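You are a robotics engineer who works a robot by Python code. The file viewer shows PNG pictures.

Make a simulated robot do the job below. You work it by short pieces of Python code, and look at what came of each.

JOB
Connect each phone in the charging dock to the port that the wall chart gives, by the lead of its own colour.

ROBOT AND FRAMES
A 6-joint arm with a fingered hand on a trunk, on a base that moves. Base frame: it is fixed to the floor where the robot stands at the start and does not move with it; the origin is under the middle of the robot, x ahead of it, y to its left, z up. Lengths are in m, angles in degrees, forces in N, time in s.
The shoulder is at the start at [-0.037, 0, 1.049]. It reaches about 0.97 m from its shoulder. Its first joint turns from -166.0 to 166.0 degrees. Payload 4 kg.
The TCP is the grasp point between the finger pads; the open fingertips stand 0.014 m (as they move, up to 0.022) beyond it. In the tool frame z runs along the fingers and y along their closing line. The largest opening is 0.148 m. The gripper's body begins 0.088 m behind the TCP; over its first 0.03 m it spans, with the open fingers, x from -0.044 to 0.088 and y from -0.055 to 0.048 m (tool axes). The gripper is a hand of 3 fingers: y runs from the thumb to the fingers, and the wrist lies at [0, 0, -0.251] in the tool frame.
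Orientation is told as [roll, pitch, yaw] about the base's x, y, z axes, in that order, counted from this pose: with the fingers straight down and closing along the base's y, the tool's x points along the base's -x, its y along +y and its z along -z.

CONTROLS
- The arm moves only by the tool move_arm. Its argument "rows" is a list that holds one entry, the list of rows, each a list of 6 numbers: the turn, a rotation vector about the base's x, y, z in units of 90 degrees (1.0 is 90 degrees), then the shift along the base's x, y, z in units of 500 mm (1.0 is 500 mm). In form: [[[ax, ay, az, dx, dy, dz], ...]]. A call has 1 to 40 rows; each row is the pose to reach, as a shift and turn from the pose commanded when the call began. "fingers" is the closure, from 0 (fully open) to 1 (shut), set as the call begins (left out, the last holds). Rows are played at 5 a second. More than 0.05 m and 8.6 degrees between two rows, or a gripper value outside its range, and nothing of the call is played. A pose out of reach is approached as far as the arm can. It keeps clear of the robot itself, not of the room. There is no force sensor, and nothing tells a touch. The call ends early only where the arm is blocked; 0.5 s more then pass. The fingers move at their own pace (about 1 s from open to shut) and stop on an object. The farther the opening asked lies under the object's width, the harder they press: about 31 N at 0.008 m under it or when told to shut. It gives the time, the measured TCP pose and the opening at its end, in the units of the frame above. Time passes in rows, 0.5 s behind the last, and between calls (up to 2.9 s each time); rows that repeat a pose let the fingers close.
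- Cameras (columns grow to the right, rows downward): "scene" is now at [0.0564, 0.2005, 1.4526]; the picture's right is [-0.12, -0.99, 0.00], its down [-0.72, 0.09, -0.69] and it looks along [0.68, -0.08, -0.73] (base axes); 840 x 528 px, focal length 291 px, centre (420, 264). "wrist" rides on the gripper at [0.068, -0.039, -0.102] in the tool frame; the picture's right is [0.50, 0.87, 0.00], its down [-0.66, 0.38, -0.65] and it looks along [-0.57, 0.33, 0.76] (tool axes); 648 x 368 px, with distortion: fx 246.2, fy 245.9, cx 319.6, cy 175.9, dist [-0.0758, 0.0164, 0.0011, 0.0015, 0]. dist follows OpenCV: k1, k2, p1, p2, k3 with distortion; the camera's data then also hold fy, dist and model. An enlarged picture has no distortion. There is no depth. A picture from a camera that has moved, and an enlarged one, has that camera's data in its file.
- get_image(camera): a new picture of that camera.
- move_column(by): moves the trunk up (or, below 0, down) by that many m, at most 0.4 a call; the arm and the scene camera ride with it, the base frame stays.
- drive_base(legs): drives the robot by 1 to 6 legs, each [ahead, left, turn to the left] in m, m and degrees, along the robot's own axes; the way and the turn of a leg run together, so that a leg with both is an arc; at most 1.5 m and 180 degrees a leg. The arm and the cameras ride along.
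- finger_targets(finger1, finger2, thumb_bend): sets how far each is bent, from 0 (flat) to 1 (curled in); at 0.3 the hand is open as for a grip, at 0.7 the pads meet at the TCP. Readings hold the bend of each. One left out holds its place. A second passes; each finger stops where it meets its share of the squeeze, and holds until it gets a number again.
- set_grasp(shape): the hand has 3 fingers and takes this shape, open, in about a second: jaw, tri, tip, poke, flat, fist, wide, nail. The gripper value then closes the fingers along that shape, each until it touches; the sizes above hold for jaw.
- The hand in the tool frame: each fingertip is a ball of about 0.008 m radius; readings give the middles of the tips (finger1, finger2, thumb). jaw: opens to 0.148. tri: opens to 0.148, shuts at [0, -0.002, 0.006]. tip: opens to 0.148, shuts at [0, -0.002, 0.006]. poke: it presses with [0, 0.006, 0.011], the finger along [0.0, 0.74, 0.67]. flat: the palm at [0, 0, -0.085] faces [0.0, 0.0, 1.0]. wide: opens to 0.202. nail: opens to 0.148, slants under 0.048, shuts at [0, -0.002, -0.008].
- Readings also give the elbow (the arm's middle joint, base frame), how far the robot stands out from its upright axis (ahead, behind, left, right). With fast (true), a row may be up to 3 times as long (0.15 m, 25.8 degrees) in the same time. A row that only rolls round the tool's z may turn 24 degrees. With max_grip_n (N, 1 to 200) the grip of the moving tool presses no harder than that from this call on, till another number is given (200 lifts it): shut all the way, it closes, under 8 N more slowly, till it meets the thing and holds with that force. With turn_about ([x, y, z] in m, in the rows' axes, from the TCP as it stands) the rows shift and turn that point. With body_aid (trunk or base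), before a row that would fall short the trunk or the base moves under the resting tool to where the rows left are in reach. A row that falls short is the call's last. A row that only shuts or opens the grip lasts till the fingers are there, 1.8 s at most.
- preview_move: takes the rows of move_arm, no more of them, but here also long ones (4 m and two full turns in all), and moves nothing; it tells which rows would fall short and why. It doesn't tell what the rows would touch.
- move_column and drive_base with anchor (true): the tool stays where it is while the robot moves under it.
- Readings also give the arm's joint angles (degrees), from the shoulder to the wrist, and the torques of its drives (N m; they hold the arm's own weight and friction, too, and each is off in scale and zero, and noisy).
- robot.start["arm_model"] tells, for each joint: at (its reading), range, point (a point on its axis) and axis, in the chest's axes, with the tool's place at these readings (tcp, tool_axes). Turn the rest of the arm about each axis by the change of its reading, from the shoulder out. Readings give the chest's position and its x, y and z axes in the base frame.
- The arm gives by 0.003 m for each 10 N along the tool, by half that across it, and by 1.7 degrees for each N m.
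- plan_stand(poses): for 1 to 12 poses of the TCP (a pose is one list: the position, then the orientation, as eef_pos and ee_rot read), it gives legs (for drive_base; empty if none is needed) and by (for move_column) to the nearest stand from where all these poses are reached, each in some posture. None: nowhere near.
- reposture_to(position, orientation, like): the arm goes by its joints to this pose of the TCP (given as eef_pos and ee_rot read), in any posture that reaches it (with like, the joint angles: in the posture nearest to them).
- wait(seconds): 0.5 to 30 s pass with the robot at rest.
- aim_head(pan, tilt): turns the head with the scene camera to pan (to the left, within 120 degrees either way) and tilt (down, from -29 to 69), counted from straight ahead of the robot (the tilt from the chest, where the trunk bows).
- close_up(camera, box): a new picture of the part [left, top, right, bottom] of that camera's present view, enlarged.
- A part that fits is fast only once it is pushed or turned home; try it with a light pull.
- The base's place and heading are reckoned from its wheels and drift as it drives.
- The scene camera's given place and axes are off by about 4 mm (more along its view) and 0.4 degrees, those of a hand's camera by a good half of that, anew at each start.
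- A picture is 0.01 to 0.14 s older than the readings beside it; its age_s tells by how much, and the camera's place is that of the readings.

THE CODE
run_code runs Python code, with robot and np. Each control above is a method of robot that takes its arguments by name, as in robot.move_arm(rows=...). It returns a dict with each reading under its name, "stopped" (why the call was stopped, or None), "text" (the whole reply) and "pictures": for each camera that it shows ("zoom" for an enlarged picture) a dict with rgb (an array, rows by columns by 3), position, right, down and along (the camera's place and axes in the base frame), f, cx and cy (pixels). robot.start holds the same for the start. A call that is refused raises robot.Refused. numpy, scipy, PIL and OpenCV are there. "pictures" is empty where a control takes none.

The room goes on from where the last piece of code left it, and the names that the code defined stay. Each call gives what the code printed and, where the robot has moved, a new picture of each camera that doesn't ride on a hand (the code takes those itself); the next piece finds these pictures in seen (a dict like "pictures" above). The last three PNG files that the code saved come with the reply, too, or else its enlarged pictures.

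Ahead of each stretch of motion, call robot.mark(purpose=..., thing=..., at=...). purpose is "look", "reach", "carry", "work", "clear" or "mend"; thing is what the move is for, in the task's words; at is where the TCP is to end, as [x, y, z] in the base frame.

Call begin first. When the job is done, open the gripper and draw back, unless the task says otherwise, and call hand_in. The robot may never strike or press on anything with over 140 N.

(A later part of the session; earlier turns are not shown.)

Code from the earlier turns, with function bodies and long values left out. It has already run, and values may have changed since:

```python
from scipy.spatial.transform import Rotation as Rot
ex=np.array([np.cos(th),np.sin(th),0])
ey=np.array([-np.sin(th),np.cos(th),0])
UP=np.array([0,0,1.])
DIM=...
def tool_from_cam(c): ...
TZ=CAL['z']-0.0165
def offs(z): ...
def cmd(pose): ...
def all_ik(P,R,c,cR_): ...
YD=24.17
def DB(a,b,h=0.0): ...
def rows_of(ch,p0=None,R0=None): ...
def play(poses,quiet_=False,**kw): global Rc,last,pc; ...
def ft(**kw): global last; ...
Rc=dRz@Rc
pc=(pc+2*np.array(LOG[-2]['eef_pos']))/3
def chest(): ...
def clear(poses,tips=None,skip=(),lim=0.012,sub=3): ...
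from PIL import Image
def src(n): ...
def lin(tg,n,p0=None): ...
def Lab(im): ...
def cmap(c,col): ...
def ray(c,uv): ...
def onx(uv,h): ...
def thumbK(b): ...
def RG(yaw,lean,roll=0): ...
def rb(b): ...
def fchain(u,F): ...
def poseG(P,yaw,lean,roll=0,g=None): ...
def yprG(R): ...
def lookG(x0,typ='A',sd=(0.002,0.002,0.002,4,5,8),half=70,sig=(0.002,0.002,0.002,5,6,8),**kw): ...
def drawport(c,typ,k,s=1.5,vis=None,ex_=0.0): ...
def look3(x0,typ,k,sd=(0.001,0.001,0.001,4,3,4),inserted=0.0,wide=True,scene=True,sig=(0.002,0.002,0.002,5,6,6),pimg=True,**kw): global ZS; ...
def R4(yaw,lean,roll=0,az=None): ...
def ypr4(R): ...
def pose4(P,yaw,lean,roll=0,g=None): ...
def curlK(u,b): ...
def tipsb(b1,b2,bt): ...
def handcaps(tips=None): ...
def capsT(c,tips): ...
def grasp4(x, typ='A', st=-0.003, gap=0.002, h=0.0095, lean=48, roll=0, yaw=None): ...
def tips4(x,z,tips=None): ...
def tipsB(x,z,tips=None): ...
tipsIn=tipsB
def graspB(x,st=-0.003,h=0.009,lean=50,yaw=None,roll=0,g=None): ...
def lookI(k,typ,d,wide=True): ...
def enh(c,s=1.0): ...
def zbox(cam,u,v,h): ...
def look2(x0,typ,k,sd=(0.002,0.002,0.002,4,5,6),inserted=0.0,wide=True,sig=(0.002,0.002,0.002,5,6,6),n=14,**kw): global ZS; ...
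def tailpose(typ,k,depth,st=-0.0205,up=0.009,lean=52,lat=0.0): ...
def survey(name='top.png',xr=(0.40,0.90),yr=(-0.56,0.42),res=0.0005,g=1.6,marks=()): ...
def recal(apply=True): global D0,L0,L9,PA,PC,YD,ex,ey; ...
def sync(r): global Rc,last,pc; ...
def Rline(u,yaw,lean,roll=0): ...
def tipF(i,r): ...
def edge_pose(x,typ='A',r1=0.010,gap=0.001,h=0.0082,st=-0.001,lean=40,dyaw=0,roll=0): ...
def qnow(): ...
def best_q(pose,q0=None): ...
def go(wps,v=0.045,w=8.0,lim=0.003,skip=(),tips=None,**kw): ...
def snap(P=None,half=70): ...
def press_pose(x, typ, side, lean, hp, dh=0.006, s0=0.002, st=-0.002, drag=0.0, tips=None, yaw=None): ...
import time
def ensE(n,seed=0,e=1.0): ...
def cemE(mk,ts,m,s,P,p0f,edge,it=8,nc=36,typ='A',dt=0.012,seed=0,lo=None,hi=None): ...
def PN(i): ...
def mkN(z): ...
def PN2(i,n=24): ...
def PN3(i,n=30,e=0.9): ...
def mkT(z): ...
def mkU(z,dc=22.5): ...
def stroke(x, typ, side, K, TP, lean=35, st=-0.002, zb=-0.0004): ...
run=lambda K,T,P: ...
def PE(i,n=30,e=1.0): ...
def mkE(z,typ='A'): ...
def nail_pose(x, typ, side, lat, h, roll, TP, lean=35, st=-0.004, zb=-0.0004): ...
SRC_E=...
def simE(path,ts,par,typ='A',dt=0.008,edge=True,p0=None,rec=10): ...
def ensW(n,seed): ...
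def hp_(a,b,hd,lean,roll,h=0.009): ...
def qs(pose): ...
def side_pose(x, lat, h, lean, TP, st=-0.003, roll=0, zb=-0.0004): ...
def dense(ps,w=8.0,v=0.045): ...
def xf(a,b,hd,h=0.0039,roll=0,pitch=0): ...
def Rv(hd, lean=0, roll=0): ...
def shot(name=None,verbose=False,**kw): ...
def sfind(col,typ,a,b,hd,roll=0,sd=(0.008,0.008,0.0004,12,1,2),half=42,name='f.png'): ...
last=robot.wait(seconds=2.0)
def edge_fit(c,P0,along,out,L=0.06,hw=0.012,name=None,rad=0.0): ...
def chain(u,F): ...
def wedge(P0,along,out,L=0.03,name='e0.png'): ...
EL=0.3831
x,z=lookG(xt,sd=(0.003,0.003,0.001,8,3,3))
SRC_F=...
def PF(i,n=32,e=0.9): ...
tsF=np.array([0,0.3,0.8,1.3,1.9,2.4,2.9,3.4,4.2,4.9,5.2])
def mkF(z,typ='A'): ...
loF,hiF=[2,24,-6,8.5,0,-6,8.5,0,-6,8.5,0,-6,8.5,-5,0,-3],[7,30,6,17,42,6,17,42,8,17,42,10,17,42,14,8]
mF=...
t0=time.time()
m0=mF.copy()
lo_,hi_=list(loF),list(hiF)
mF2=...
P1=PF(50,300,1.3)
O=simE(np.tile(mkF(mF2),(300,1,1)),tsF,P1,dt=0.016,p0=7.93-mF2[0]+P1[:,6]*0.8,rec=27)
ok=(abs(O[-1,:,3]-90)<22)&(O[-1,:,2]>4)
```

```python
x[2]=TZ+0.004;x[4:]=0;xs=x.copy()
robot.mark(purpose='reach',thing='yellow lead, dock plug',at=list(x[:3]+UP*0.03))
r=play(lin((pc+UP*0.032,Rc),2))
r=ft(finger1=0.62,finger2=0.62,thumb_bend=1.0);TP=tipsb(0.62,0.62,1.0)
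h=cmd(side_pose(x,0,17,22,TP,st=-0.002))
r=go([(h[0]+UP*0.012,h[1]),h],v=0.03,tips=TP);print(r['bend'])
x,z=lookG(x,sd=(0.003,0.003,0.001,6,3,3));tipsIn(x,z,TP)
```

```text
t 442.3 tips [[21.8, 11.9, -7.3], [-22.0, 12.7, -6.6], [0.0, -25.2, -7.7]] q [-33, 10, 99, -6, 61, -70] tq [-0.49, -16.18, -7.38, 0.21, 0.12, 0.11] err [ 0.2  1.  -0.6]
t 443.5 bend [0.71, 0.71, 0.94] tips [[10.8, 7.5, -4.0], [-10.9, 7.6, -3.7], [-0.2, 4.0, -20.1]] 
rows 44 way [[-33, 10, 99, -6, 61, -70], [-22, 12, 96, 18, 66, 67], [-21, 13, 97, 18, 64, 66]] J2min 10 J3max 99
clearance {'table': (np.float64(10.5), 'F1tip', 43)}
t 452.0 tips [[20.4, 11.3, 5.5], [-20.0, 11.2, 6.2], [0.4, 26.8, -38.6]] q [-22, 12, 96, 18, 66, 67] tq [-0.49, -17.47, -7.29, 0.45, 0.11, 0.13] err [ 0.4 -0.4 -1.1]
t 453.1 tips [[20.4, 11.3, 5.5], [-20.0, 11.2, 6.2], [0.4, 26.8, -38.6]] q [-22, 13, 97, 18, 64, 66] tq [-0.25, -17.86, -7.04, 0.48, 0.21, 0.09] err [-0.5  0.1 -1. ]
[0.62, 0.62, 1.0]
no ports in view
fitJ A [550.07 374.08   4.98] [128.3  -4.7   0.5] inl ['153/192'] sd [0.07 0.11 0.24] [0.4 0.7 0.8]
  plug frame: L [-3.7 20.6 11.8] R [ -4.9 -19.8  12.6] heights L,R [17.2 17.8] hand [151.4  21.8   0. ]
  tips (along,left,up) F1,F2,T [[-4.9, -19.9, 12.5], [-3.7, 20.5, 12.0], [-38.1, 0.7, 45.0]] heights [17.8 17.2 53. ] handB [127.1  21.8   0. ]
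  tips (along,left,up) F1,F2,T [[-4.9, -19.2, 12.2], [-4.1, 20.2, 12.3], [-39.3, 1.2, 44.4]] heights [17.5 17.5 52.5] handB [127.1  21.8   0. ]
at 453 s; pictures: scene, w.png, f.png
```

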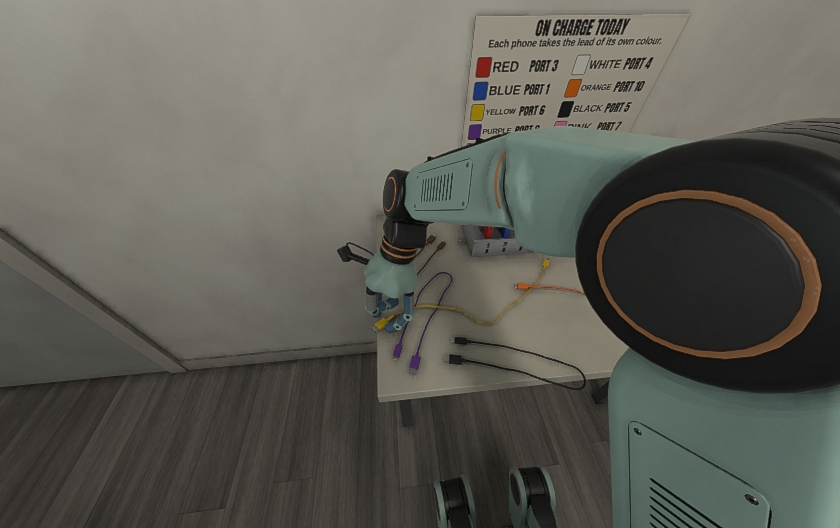

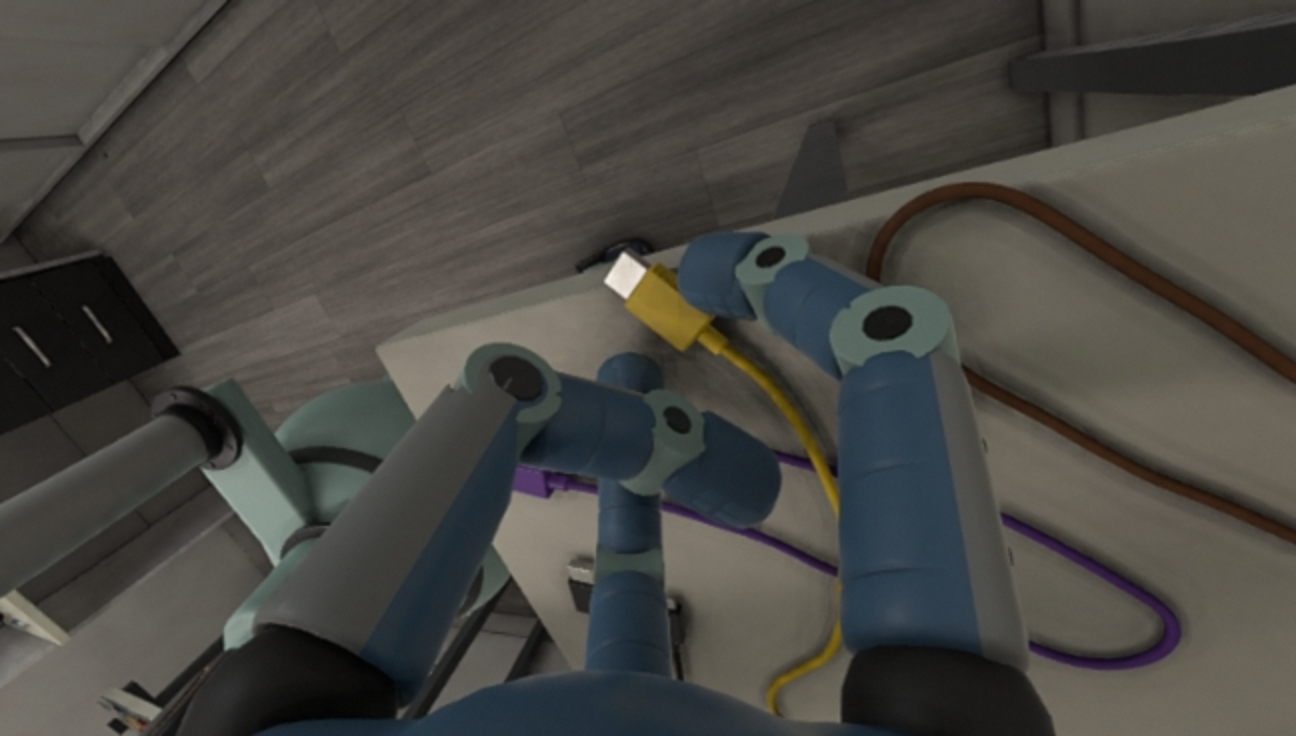

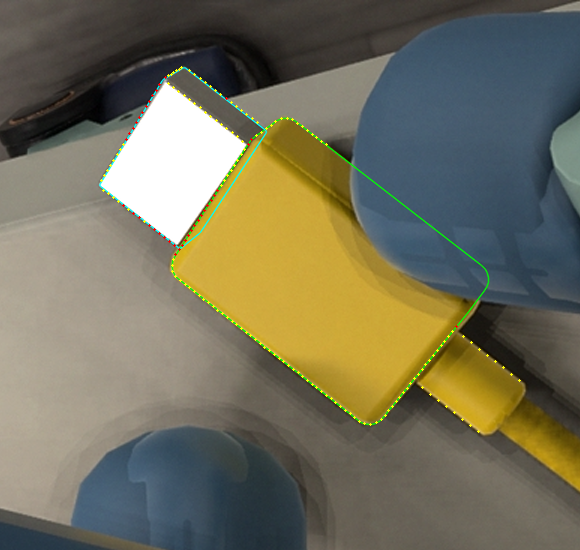

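```python
dp,dR=offs(z);print(np.round(dp*1e3,1))
h=cmd(side_pose(x,0,10.2,22,TP,st=0.0005,zb=0))
robot.mark(purpose='reach',thing='yellow lead, dock plug',at=list(h[0]))
r=play([(h[0]+UP*0.002,h[1]),h])
r=ft(finger1=0.668,finger2=0.668)
x,z=lookG(x,sd=(0.002,0.002,0.001,4,4,3))
```

```text
[ 0.6 -1.6  1.1]
t 454.0 tips [[19.5, 10.4, 6.5], [-20.0, 11.2, 6.2], [0.4, 26.8, -38.6]] q [-22, 13, 98, 18, 64, 65] tq [-0.24, -17.4, -6.85, 0.43, 0.15, 0.13] err [-0.2 -0.2 -1.4]
t 455.3 bend [0.66, 0.64, 1.0] tips [[13.0, 6.4, 6.1], [-15.7, 9.4, 6.3], [0.4, 26.8, -38.6]] 
no ports in view
fitJ A [548.64 370.57   4.37] [116.4  -1.2  -0.5] inl ['84/105'] sd [0.06 0.13 0.23] [0.4 0.7 1.8]
  plug frame: L [ 0.9 13.4  7.2] R [  9.3 -14.2   8.5] heights L,R [11.5 12.8] hand [152.5  21.8  -0. ]
  tips (along,left,up) F1,F2,T [[9.3, -14.1, 8.6], [0.9, 13.4, 7.1], [-28.8, -9.0, 41.7]] heights [12.8 11.5 46.7] handB [128.2  21.8  -0. ]
at 457 s; pictures: scene, w.png, f.png
```

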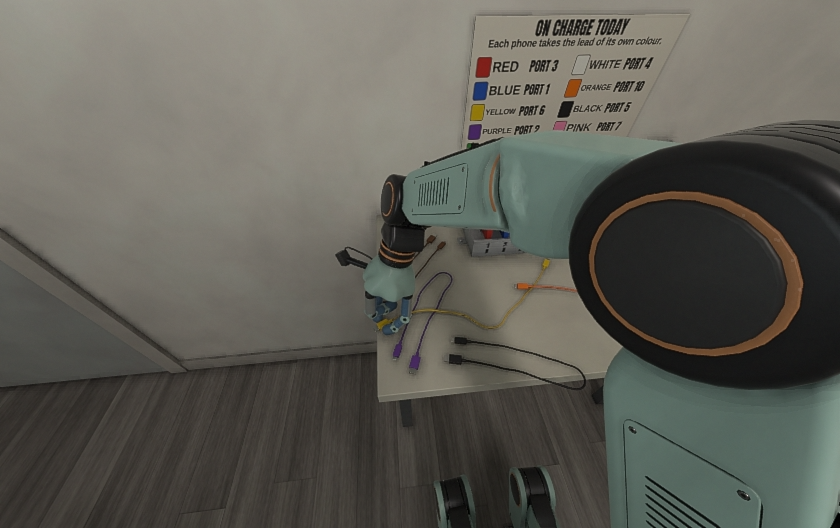

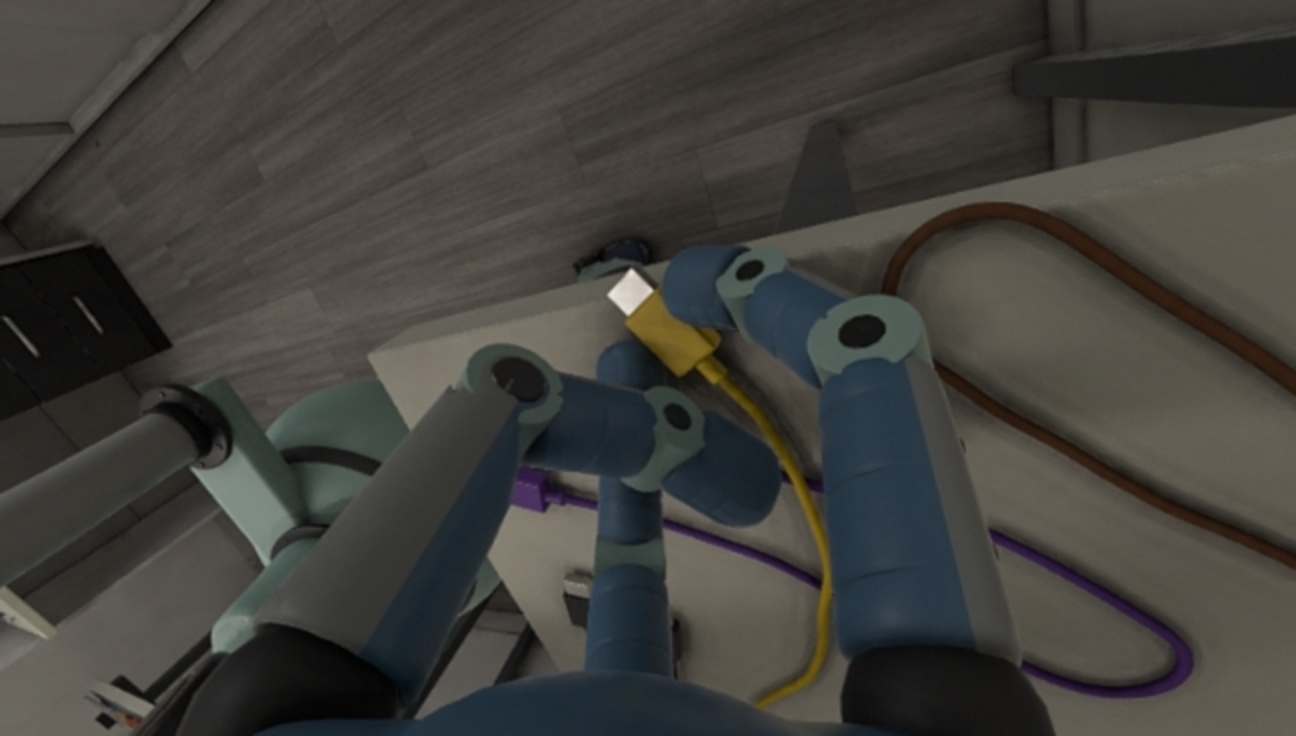

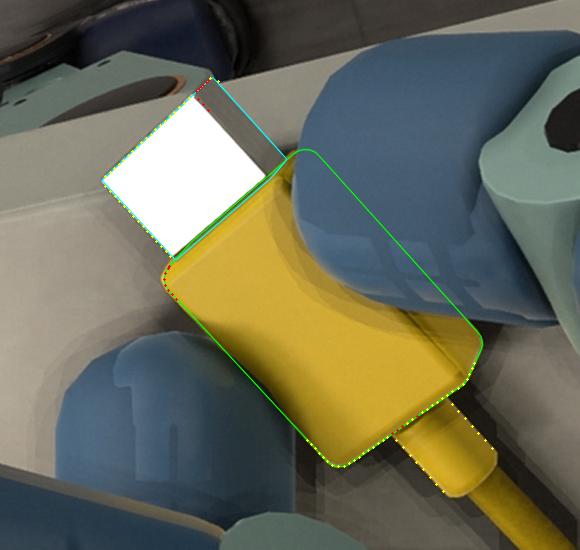

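```python
r=ft(finger1=0.635,finger2=0.635);TP=tipsb(0.635,0.635,1.0)
x,z=lookG(x,sd=(0.002,0.002,0.001,4,4,3));tipsIn(x,z,TP);dp,dR=offs(z)
h=cmd(side_pose(x,0,9.9,22,TP,st=-0.0025,zb=0))
robot.mark(purpose='mend',thing='yellow lead, dock plug',at=list(h[0]))
r=play(dense([h]))
x,z=lookG(x,sd=(0.002,0.002,0.001,4,4,3));tipsIn(x,z,TP)
```

```text
t 458.2 bend [0.65, 0.63, 1.0] tips [[14.9, 10.2, 5.1], [-17.7, 10.0, 5.3], [0.4, 26.8, -38.6]] 
no ports in view
fitJ A [548.98 371.07   4.86] [118.7  -3.   -0.7] inl ['106/137'] sd [0.05 0.12 0.22] [0.4 0.9 0.9]
  plug frame: L [-0.3 15.6  6.9] R [  4.8 -16.6   6.9] heights L,R [11.5 11.7] hand [152.5  21.8  -0.1]
  tips (along,left,up) F1,F2,T [[4.8, -16.6, 7.1], [-0.3, 15.6, 6.7], [-30.5, -7.4, 39.7]] heights [11.7 11.5 46.1] handB [128.2  21.8  -0.1]
  tips (along,left,up) F1,F2,T [[5.7, -18.9, 6.5], [-0.1, 15.4, 6.2], [-31.8, -7.3, 39.1]] heights [11.1 11.1 45.6] handB [128.2  21.8  -0.1]
t 459.3 tips [[17.7, 11.3, 5.6], [-17.7, 10.0, 5.3], [0.4, 26.8, -38.6]] q [-20, 12, 101, 20, 60, 71] tq [-0.22, -15.92, -5.3, 0.12, 0.03, 0.08] err [1.1 0.2 0.3]
no ports in view
fitJ A [548.63 371.22   5.35] [120.3  -6.1  -0. ] inl ['135/176'] sd [0.1  0.1  0.23] [0.3 0.5 0.9]
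  plug frame: L [-3.  17.3  5.8] R [ -5.  -18.1   4.8] heights L,R [11.4 10.7] hand [143.   22.5  -0. ]
  tips (along,left,up) F1,F2,T [[-5.0, -18.1, 4.8], [-3.0, 17.3, 5.8], [-39.3, 0.1, 36.3]] heights [10.7 11.4 45.6] handB [118.7  22.5  -0. ]
  tips (along,left,up) F1,F2,T [[-3.8, -17.8, 5.3], [-2.9, 17.0, 5.3], [-40.5, 0.5, 35.6]] heights [11.  11.  45.1] handB [118.7  22.5  -0. ]
at 459 s; pictures: scene, w.png, f.png
```

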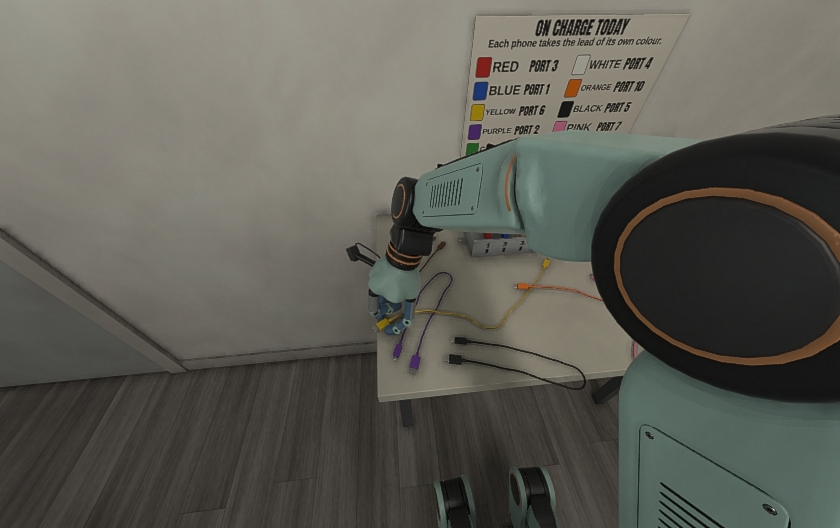

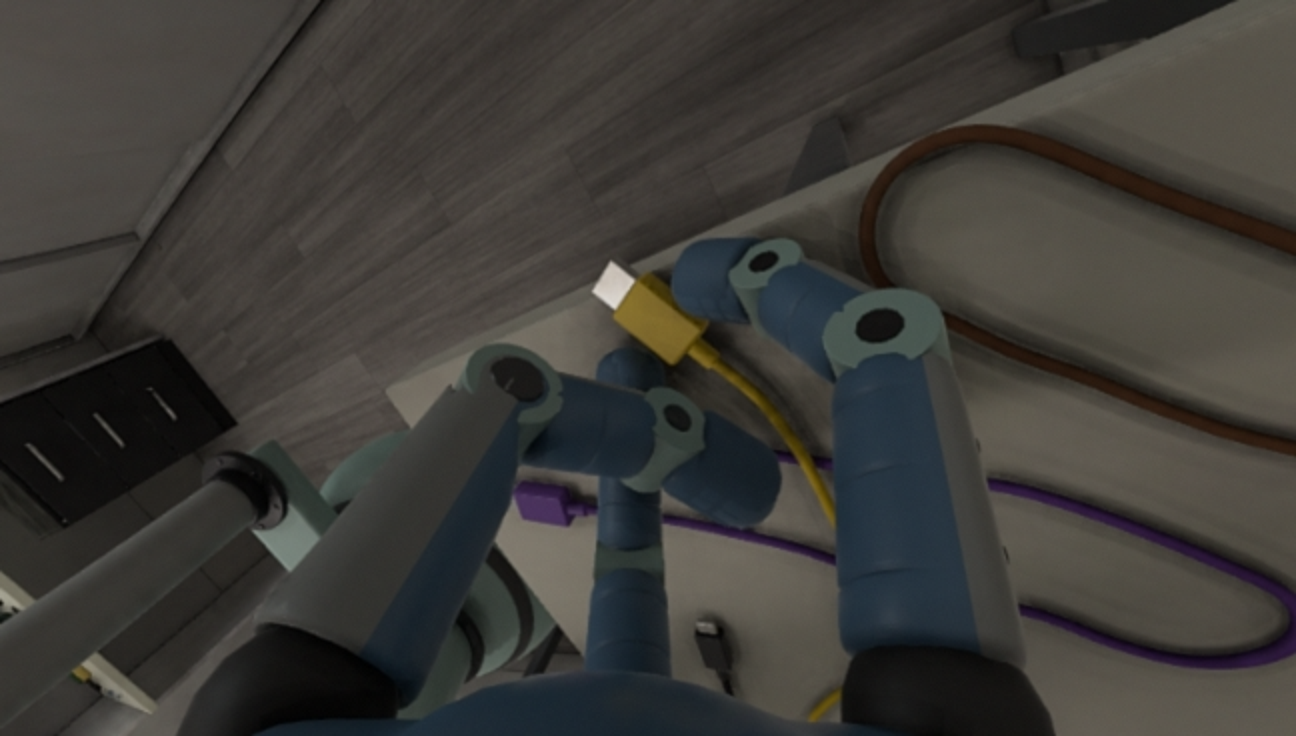

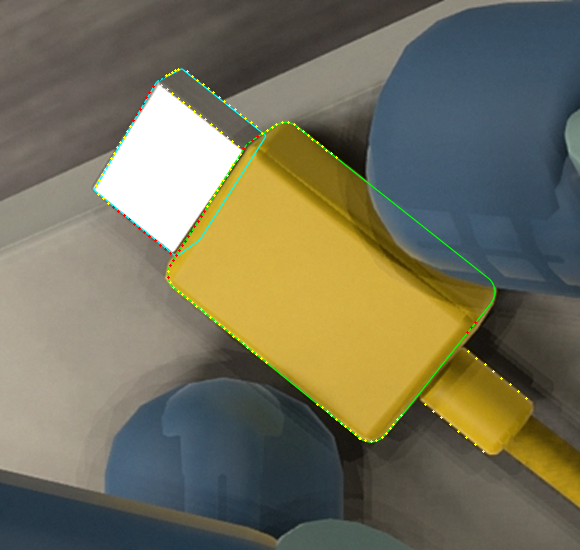

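```python
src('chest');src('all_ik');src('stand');c0=chest();print(c0)
for dz in (0.08,0.15,0.25):
    st_=(c0[0]+UP*dz,c0[1])
    for lean in (35,42): print(dz,lean,[[np.round(q).astype(int).tolist() for q in all_ik(*hp_(0.55,0.383,172,lean,r_,0.003),*st_) if abs(q[3])<100] for r_ in(0,36)])
    print('  port6',[np.round(q).astype(int).tolist() for q in all_ik(*hp_(0.70,-0.093,0,52,0,0.016),*st_)])
```

```text
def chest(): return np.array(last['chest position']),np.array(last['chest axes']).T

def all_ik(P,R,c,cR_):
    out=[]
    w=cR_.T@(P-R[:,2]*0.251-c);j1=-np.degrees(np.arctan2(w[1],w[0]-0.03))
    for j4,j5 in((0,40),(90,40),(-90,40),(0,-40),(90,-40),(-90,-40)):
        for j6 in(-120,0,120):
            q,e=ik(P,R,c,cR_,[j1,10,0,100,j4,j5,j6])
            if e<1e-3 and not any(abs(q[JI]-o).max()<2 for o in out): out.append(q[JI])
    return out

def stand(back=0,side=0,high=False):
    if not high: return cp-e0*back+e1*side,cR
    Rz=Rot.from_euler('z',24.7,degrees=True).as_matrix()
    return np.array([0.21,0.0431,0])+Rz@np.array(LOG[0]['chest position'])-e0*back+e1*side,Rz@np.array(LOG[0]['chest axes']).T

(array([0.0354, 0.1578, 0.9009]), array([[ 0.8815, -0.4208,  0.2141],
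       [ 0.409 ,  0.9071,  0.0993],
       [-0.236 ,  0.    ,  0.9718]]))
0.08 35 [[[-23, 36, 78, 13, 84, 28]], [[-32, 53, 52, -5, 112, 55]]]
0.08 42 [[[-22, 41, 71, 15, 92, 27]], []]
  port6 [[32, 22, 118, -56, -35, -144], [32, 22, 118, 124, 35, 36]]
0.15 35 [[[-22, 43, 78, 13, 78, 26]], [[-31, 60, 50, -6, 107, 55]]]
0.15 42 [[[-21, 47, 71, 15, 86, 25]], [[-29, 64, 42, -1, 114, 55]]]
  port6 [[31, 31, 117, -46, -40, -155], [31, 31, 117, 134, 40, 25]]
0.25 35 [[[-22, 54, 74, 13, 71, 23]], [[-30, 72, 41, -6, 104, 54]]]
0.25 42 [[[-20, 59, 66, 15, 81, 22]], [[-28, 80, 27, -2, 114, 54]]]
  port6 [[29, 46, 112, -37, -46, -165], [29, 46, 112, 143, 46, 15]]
at 459 s; pictures: none, as the robot has not moved
```

```python
dp=np.array([0.0002,-0.0016,0.0011])
h=cmd(side_pose(x,0,9.9,36,TP,st=-0.002,zb=0))
robot.mark(purpose='reach',thing='yellow lead, dock plug',at=list(h[0]))
r=play(lin((h[0]+UP*0.0005,h[1]),3)+[h])
r=ft(finger1=0.668,finger2=0.668)
r=play([(pc-UP*0.0008,Rc)])
x,z=lookG(x,sd=(0.002,0.002,0.001,4,4,3))
b=wedge(DB(0.63,EL),ex,ey,L=0.03)
```

```text
t 460.6 tips [[18.3, 11.1, 6.4], [-18.1, 10.9, 4.6], [0.4, 26.8, -38.6]] q [-14, 15, 99, 34, 68, 56] tq [-0.1, -17.84, -6.46, 0.67, 0.32, 0.12] err [ 1.4  0.3 -0.8]
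t 461.7 bend [0.65, 0.66, 1.0] tips [[14.3, 8.3, 5.3], [-13.7, 7.5, 6.6], [0.4, 26.8, -38.6]] 
t 462.3 tips [[14.3, 8.8, 6.4], [-14.4, 8.0, 5.8], [0.4, 26.8, -38.6]] q [-14, 15, 99, 34, 68, 56] tq [0.14, -17.94, -6.27, 0.56, 0.25, 0.09] err [ 0.5  0.9 -1. ]
no ports in view
fitJ A [548.1  371.89   4.85] [116.9  -2.8   0.2] inl ['121/137'] sd [0.14 0.08 0.22] [0.3 0.4 1. ]
  plug frame: L [-2.6 14.   5.6] R [ -1.1 -14.7   4.8] heights L,R [10.6  9.6] hand [144.6  36.    0.1]
  tips (along,left,up) F1,F2,T [[-1.1, -14.7, 4.7], [-2.6, 13.9, 5.6], [-44.1, -3.3, 28.5]] heights [ 9.6 10.6 35.5] handB [120.3  36.    0.1]
no ports in view
edge [ 6.09   1.1   -0.003]
at 462 s; pictures: scene, w.png, f.png, e0.png
```

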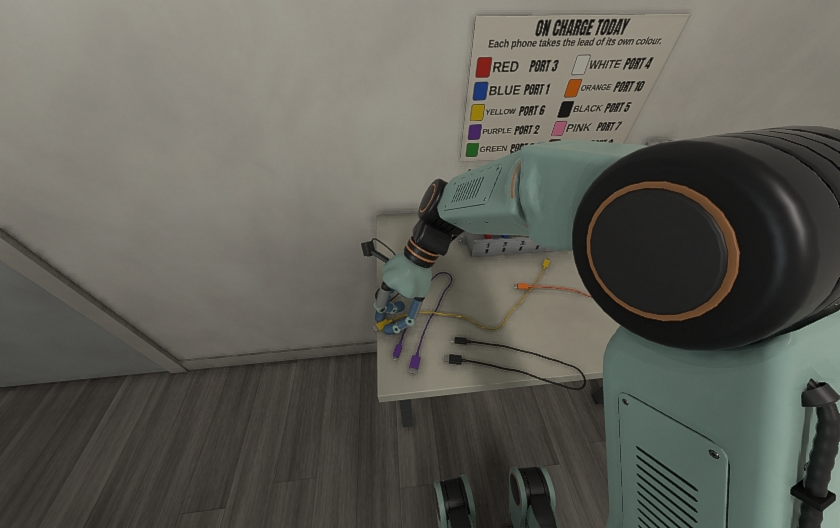

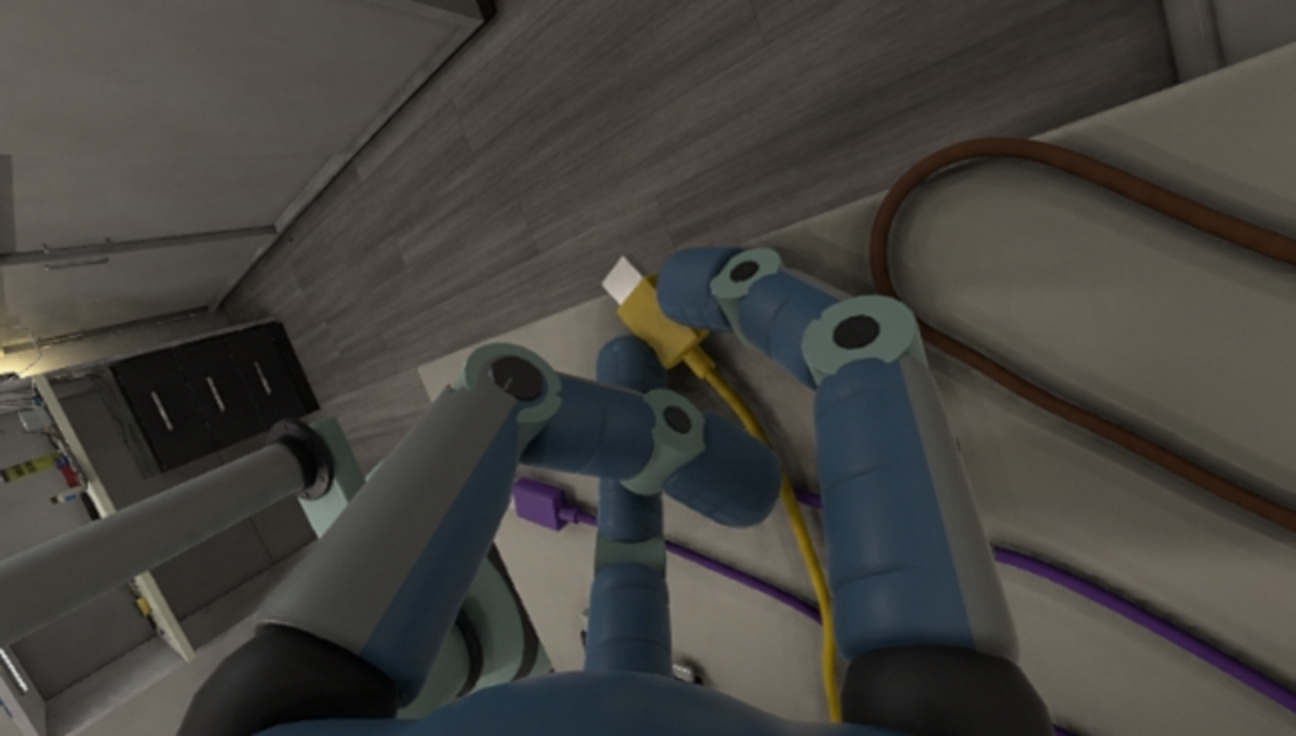

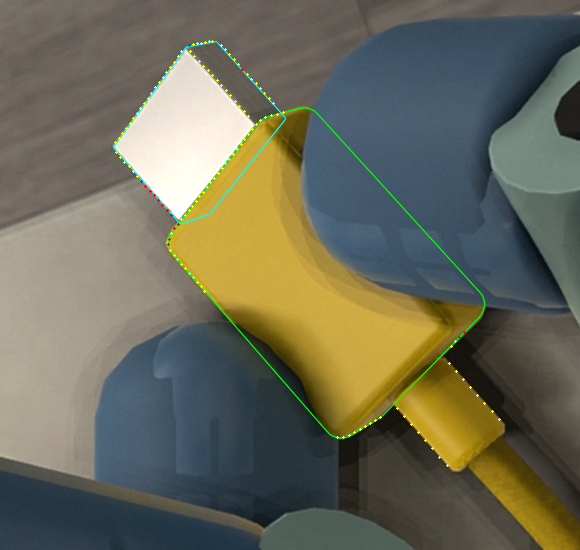

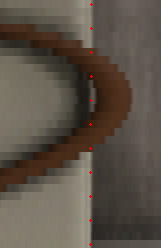

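```python
S=robot.get_image(camera='scene')['pictures']['scene'];Image.fromarray(S['rgb']).resize((1680,1056),Image.BICUBIC).save('s.png')
z=snap()
print(last['text'])
```

```text
no ports in view
t: 462.3
eef_pos: [0.3455, 0.5651, 0.819]
ee_rot: [-36.0, -0.2, -125.3]
opening: 0.0355
shape: fingers
bend: [0.66, 0.65, 1.0]
fingertips: [[0.0143, 0.0088, 0.0064], [-0.0144, 0.008, 0.0058], [0.0004, 0.0268, -0.0386]]
joint angles: [-13.7, 15.4, 0.0, 99.2, 34.0, 67.6, 56.3]
joint torques: [0.14, -17.94, -0.33, -6.27, 0.56, 0.25, 0.09]
elbow: [0.2411, 0.2884, 1.2042]
joints allow a turn about the tool's z of: [110.0, -220.0]
trunk travel left (down, up): [-0.05, 0.267]
robot x, y, heading: [0.0801, 0.1794, 24.8]
stands out: [0.53, 0.314, 0.343, 0.26]
chest position: [0.0354, 0.1578, 0.9009]
chest axes: [[0.8815, 0.4089, -0.2361], [-0.4208, 0.9071, 0.0], [0.2142, 0.0993, 0.9717]]
head pan, tilt: [-6.8, 46.6]
at 462 s; pictures: s.png, w.png, z.png
```

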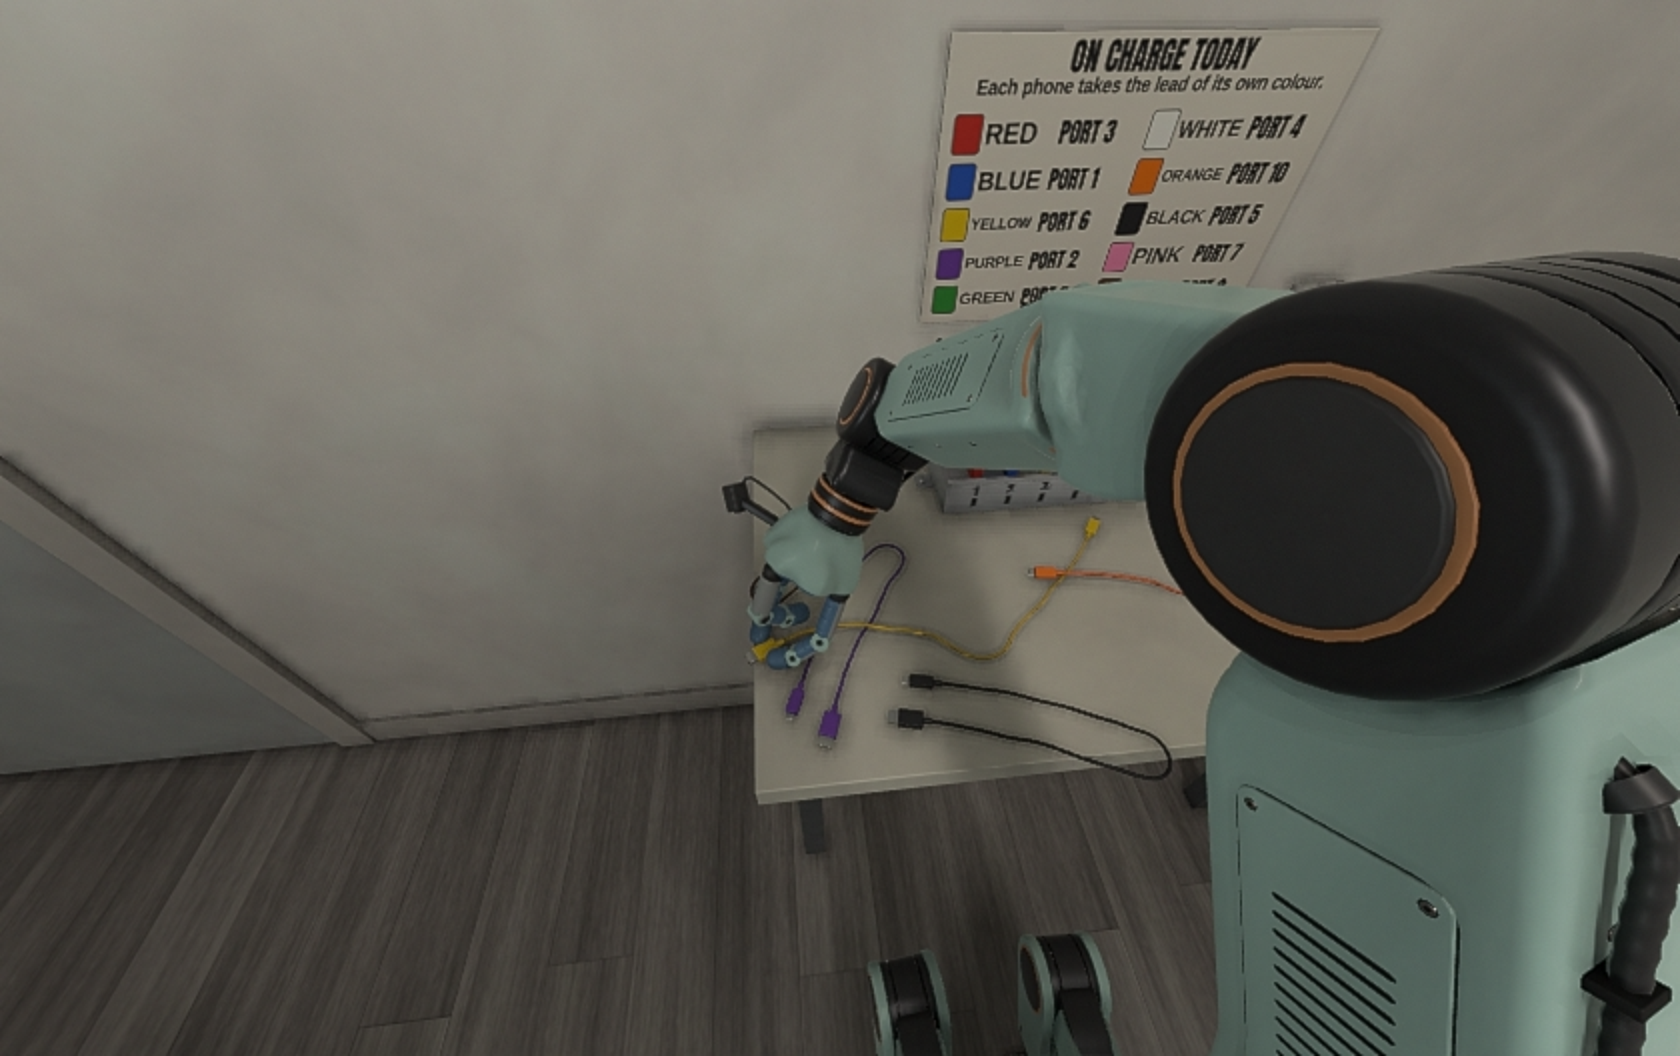

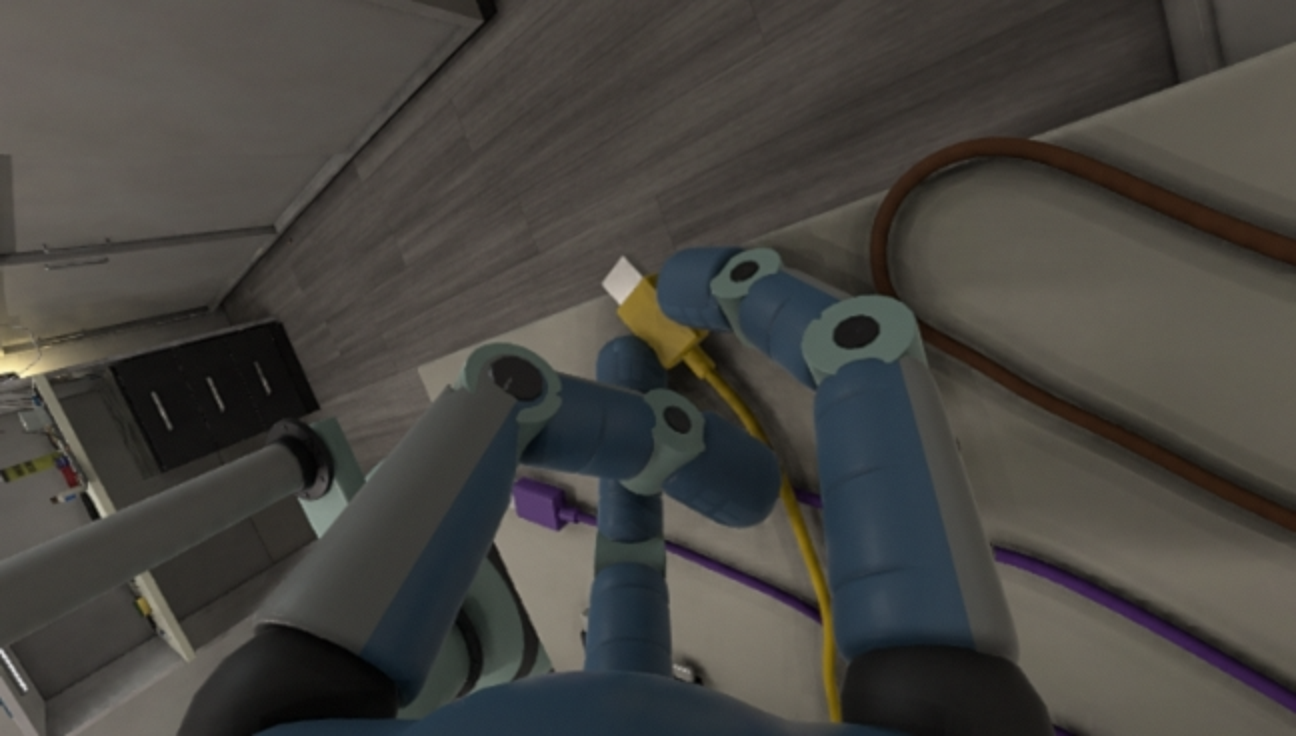

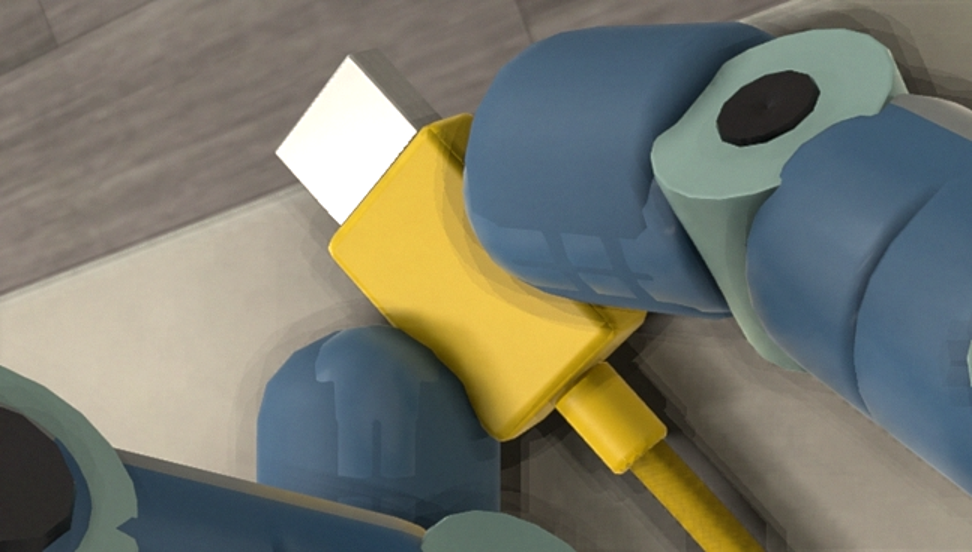

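```python
import inspect
TP=tipsb(0.668,0.668,1.0);print(TP*1e3,dp*1e3,np.degrees(Rot.from_matrix(dR).as_rotvec()),EL)
def flip_pose(P0,inw,hd,lean,xr,zr,roll,outer,TP,zb=0.0):
    # P0: point on the table edge; inw: inward unit vector; xr,zr: inner tip (mm); roll: outer side down
    sg=1 if outer==0 else -1
    R=Rline(TP[0]-TP[1],YD+hd,lean,sg*roll);P=P0+inw*xr*1e-3;P=np.r_[P[:2],TZ+zr*1e-3+zb]
    return P-R@TP[1-outer],R
P0=DB(0.545,0.3838)
for hd in(160,170,178):
  for lean,xr,zr,ro in[(33,15.4,9.2,0),(28,16.1,11.9,18.5),(24,11.9,9.9,36),(28,11.9,9.9,36),(32,11.9,9.9,36),(30,17.6,12.2,7.8),(40,23.7,9.6,1.5),(50,23.7,9.6,1.5)]:
    ps=flip_pose(P0,-ey,hd,lean,xr,zr,ro,0,TP);T=[ps[0]+ps[1]@t for t in TP[:2]]
    print(hd,lean,ro,[np.round([t@ex*1e3,383.8-t@ey*1e3,(t[2]-TZ)*1e3],1).tolist() for t in T],qs(ps))
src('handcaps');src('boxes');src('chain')
```

```text
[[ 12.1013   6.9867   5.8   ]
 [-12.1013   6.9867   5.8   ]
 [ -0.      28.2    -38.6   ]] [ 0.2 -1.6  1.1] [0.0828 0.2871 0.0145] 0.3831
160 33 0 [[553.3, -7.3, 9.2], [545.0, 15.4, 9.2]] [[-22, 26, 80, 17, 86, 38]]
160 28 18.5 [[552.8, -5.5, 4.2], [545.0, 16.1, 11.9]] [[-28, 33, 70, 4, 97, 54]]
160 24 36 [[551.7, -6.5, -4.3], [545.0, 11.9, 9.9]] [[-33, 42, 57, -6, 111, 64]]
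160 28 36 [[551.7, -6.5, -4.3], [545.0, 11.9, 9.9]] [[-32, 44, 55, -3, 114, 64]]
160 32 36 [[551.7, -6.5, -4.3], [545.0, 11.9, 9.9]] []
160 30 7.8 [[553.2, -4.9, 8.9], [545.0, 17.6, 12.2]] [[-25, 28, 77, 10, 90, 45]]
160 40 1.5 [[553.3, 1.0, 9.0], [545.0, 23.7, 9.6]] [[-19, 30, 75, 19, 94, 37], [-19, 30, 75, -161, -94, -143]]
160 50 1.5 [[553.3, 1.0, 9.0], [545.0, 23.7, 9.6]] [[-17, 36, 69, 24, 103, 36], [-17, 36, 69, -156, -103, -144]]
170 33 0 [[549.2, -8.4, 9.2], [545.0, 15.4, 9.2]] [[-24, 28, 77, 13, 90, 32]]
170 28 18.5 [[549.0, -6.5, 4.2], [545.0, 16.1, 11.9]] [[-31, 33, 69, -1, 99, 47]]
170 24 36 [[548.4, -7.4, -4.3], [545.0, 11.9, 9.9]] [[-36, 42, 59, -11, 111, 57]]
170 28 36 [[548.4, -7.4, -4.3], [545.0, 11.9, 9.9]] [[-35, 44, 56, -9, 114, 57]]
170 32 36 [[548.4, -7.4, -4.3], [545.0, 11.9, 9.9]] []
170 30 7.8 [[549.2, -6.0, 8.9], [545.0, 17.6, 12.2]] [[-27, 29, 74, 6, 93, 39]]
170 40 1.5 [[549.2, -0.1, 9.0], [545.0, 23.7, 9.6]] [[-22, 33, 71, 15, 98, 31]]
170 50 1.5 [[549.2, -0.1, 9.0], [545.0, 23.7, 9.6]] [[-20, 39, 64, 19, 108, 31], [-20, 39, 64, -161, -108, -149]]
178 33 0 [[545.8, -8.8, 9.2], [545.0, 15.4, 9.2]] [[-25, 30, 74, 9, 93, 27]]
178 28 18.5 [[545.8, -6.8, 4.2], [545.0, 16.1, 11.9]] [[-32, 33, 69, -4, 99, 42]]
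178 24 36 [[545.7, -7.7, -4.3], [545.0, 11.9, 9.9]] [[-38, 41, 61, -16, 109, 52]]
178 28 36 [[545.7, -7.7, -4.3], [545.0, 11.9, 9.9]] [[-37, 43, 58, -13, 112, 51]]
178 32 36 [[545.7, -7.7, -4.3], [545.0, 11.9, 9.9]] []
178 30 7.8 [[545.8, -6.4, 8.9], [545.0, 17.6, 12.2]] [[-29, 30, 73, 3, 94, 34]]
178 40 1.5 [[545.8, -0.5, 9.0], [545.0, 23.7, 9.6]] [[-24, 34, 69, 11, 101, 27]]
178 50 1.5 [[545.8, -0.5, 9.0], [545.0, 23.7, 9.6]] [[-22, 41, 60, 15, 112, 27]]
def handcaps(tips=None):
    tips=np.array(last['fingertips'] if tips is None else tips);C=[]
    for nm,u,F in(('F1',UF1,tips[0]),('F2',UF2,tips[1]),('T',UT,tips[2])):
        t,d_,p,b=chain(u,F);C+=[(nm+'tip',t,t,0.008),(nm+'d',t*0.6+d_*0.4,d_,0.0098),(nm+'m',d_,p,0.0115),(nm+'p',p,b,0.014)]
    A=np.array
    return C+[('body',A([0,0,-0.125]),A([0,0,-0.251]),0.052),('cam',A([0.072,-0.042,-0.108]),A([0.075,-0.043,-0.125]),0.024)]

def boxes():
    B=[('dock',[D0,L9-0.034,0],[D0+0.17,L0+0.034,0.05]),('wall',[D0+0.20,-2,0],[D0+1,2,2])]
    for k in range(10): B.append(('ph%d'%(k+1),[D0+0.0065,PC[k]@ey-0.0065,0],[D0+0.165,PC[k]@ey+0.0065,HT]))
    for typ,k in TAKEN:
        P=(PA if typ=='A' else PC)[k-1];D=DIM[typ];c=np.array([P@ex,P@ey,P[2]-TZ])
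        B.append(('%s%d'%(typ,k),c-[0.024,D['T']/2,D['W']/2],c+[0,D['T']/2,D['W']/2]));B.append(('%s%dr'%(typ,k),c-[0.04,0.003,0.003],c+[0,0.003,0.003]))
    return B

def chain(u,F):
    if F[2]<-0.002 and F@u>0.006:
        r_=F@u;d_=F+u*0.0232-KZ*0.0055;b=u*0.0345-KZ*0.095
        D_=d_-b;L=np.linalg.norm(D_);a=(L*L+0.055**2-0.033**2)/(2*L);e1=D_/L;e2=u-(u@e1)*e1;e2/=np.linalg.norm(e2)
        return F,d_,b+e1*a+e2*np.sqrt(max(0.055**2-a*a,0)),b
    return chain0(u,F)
at 462 s; pictures: none, as the robot has not moved
```

```python
x,z=lookG(x);dp,dR=offs(z);print(np.round([x[:3]@ex*1e3,x[:3]@ey*1e3,(x[2]-TZ)*1e3,x[3]-YD,x[4],x[5]],1),dp*1e3)
tp,tR=tool_from_cam(z);M=tp+tR@(TP[0]+TP[1])/2;print('mid',M@ex*1e3,M@ey*1e3,(M[2]-TZ)*1e3)
def mid_pose(M,hd,lean,roll,TP):
    R=Rline(TP[0]-TP[1],YD+hd,lean,roll);return M-R@((TP[0]+TP[1])/2),R
tg=cmd(mid_pose(DB(0.543,0.3838-0.0033,M[2]-TZ),168,33,0,TP))
M0=pc+Rc@(TP[0]+TP[1])/2;M1=tg[0]+tg[1]@(TP[0]+TP[1])/2;rv=Rot.from_matrix(tg[1]@Rc.T).as_rotvec()
def about(tg,g,fs,start=None):
    p0,R0=(pc,Rc) if start is None else start
    M0=p0+R0@g;M1=tg[0]+tg[1]@g;rv=Rot.from_matrix(tg[1]@R0.T).as_rotvec();o=[]
    for f_ in fs:
        R=Rot.from_rotvec(rv*f_).as_matrix()@R0;o.append((M0+(M1-M0)*f_-R@g,R))
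    return o
def ease(n):
    t=(np.arange(n)+0.5)/n;v=np.clip(np.minimum(t,1-t)/0.25,0,1);return np.cumsum(v)/v.sum()
ps=about(tg,(TP[0]+TP[1])/2,ease(9));clear(ps);print(robot.preview_move(rows=[rows_of(ps)])['text'][:200])
robot.mark(purpose='carry',thing='yellow lead, dock plug (slide along the table edge)',at=tg[0].tolist())
play(ps)
x0=x.copy();x0[:3]=DB(0.541,0.3805,0.004);x0[3]=YD+165
x,z=lookG(x0,sd=(0.003,0.003,0.001,10,4,6));print(np.round([x[:3]@ex*1e3,x[:3]@ey*1e3,(x[2]-TZ)*1e3,x[3]-YD,x[4],x[5]],1));snap();
```

```text
no ports in view
fitJ A [548.08 371.9    4.83] [116.9  -2.8   0.2] inl ['121/137'] sd [0.14 0.08 0.22] [0.3 0.4 1. ]
  plug frame: L [-2.6 14.   5.6] R [ -1.2 -14.7   4.8] heights L,R [10.6  9.6] hand [144.6  36.    0.1]
  tips (along,left,up) F1,F2,T [[-1.2, -14.7, 4.7], [-2.6, 13.9, 5.7], [-44.1, -3.3, 28.5]] heights [ 9.6 10.6 35.5] handB [120.3  36.    0.1]
[548.1 371.9   4.8 116.9  -2.8   0.2] [-0.1771 -1.6248  0.8092]
mid 548.7320652682596 371.49464463143664 11.187714333888653
clearance {'table': (np.float64(2.4), 'F1tip', 0)}
every row is in reach
fingertips at the last pose, as now bent (base frame): [[0.336, 0.583, 0.809], [0.341, 0.556, 0.81], [0.378, 0.578, 0.835]]
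t 464.3 tips [[13.4, 9.9, 6.5], [-14.4, 8.0, 5.8], [0.4, 26.8, -38.6]] q [-23, 27, 79, 14, 89, 33] tq [-1.51, -20.84, -6.41, 0.5, 0.3, 0.05] err [ 0.2 -0.1 -0.8]
no ports in view
fitJ A [541.06 379.03   4.05] [160.9  -2.8   2.2] inl ['112/139'] sd [0.05 0.15 0.25] [0.3 0.5 0.8]
  plug frame: L [-3.1 13.5  5.2] R [ -0.9 -14.2   4.9] heights L,R [9.9 8.4] hand [-167.7   33.3   -0.3]
  tips (along,left,up) F1,F2,T [[-0.9, -14.4, 4.3], [-3.1, 13.3, 5.7], [-42.4, -6.1, 30.7]] heights [ 8.4  9.9 36.8] handB [-192.    33.3   -0.3]
[541.1 379.    4.  160.9  -2.8   2.2]
no ports in view
at 464 s; pictures: scene, f.png, w.png, z.png
```

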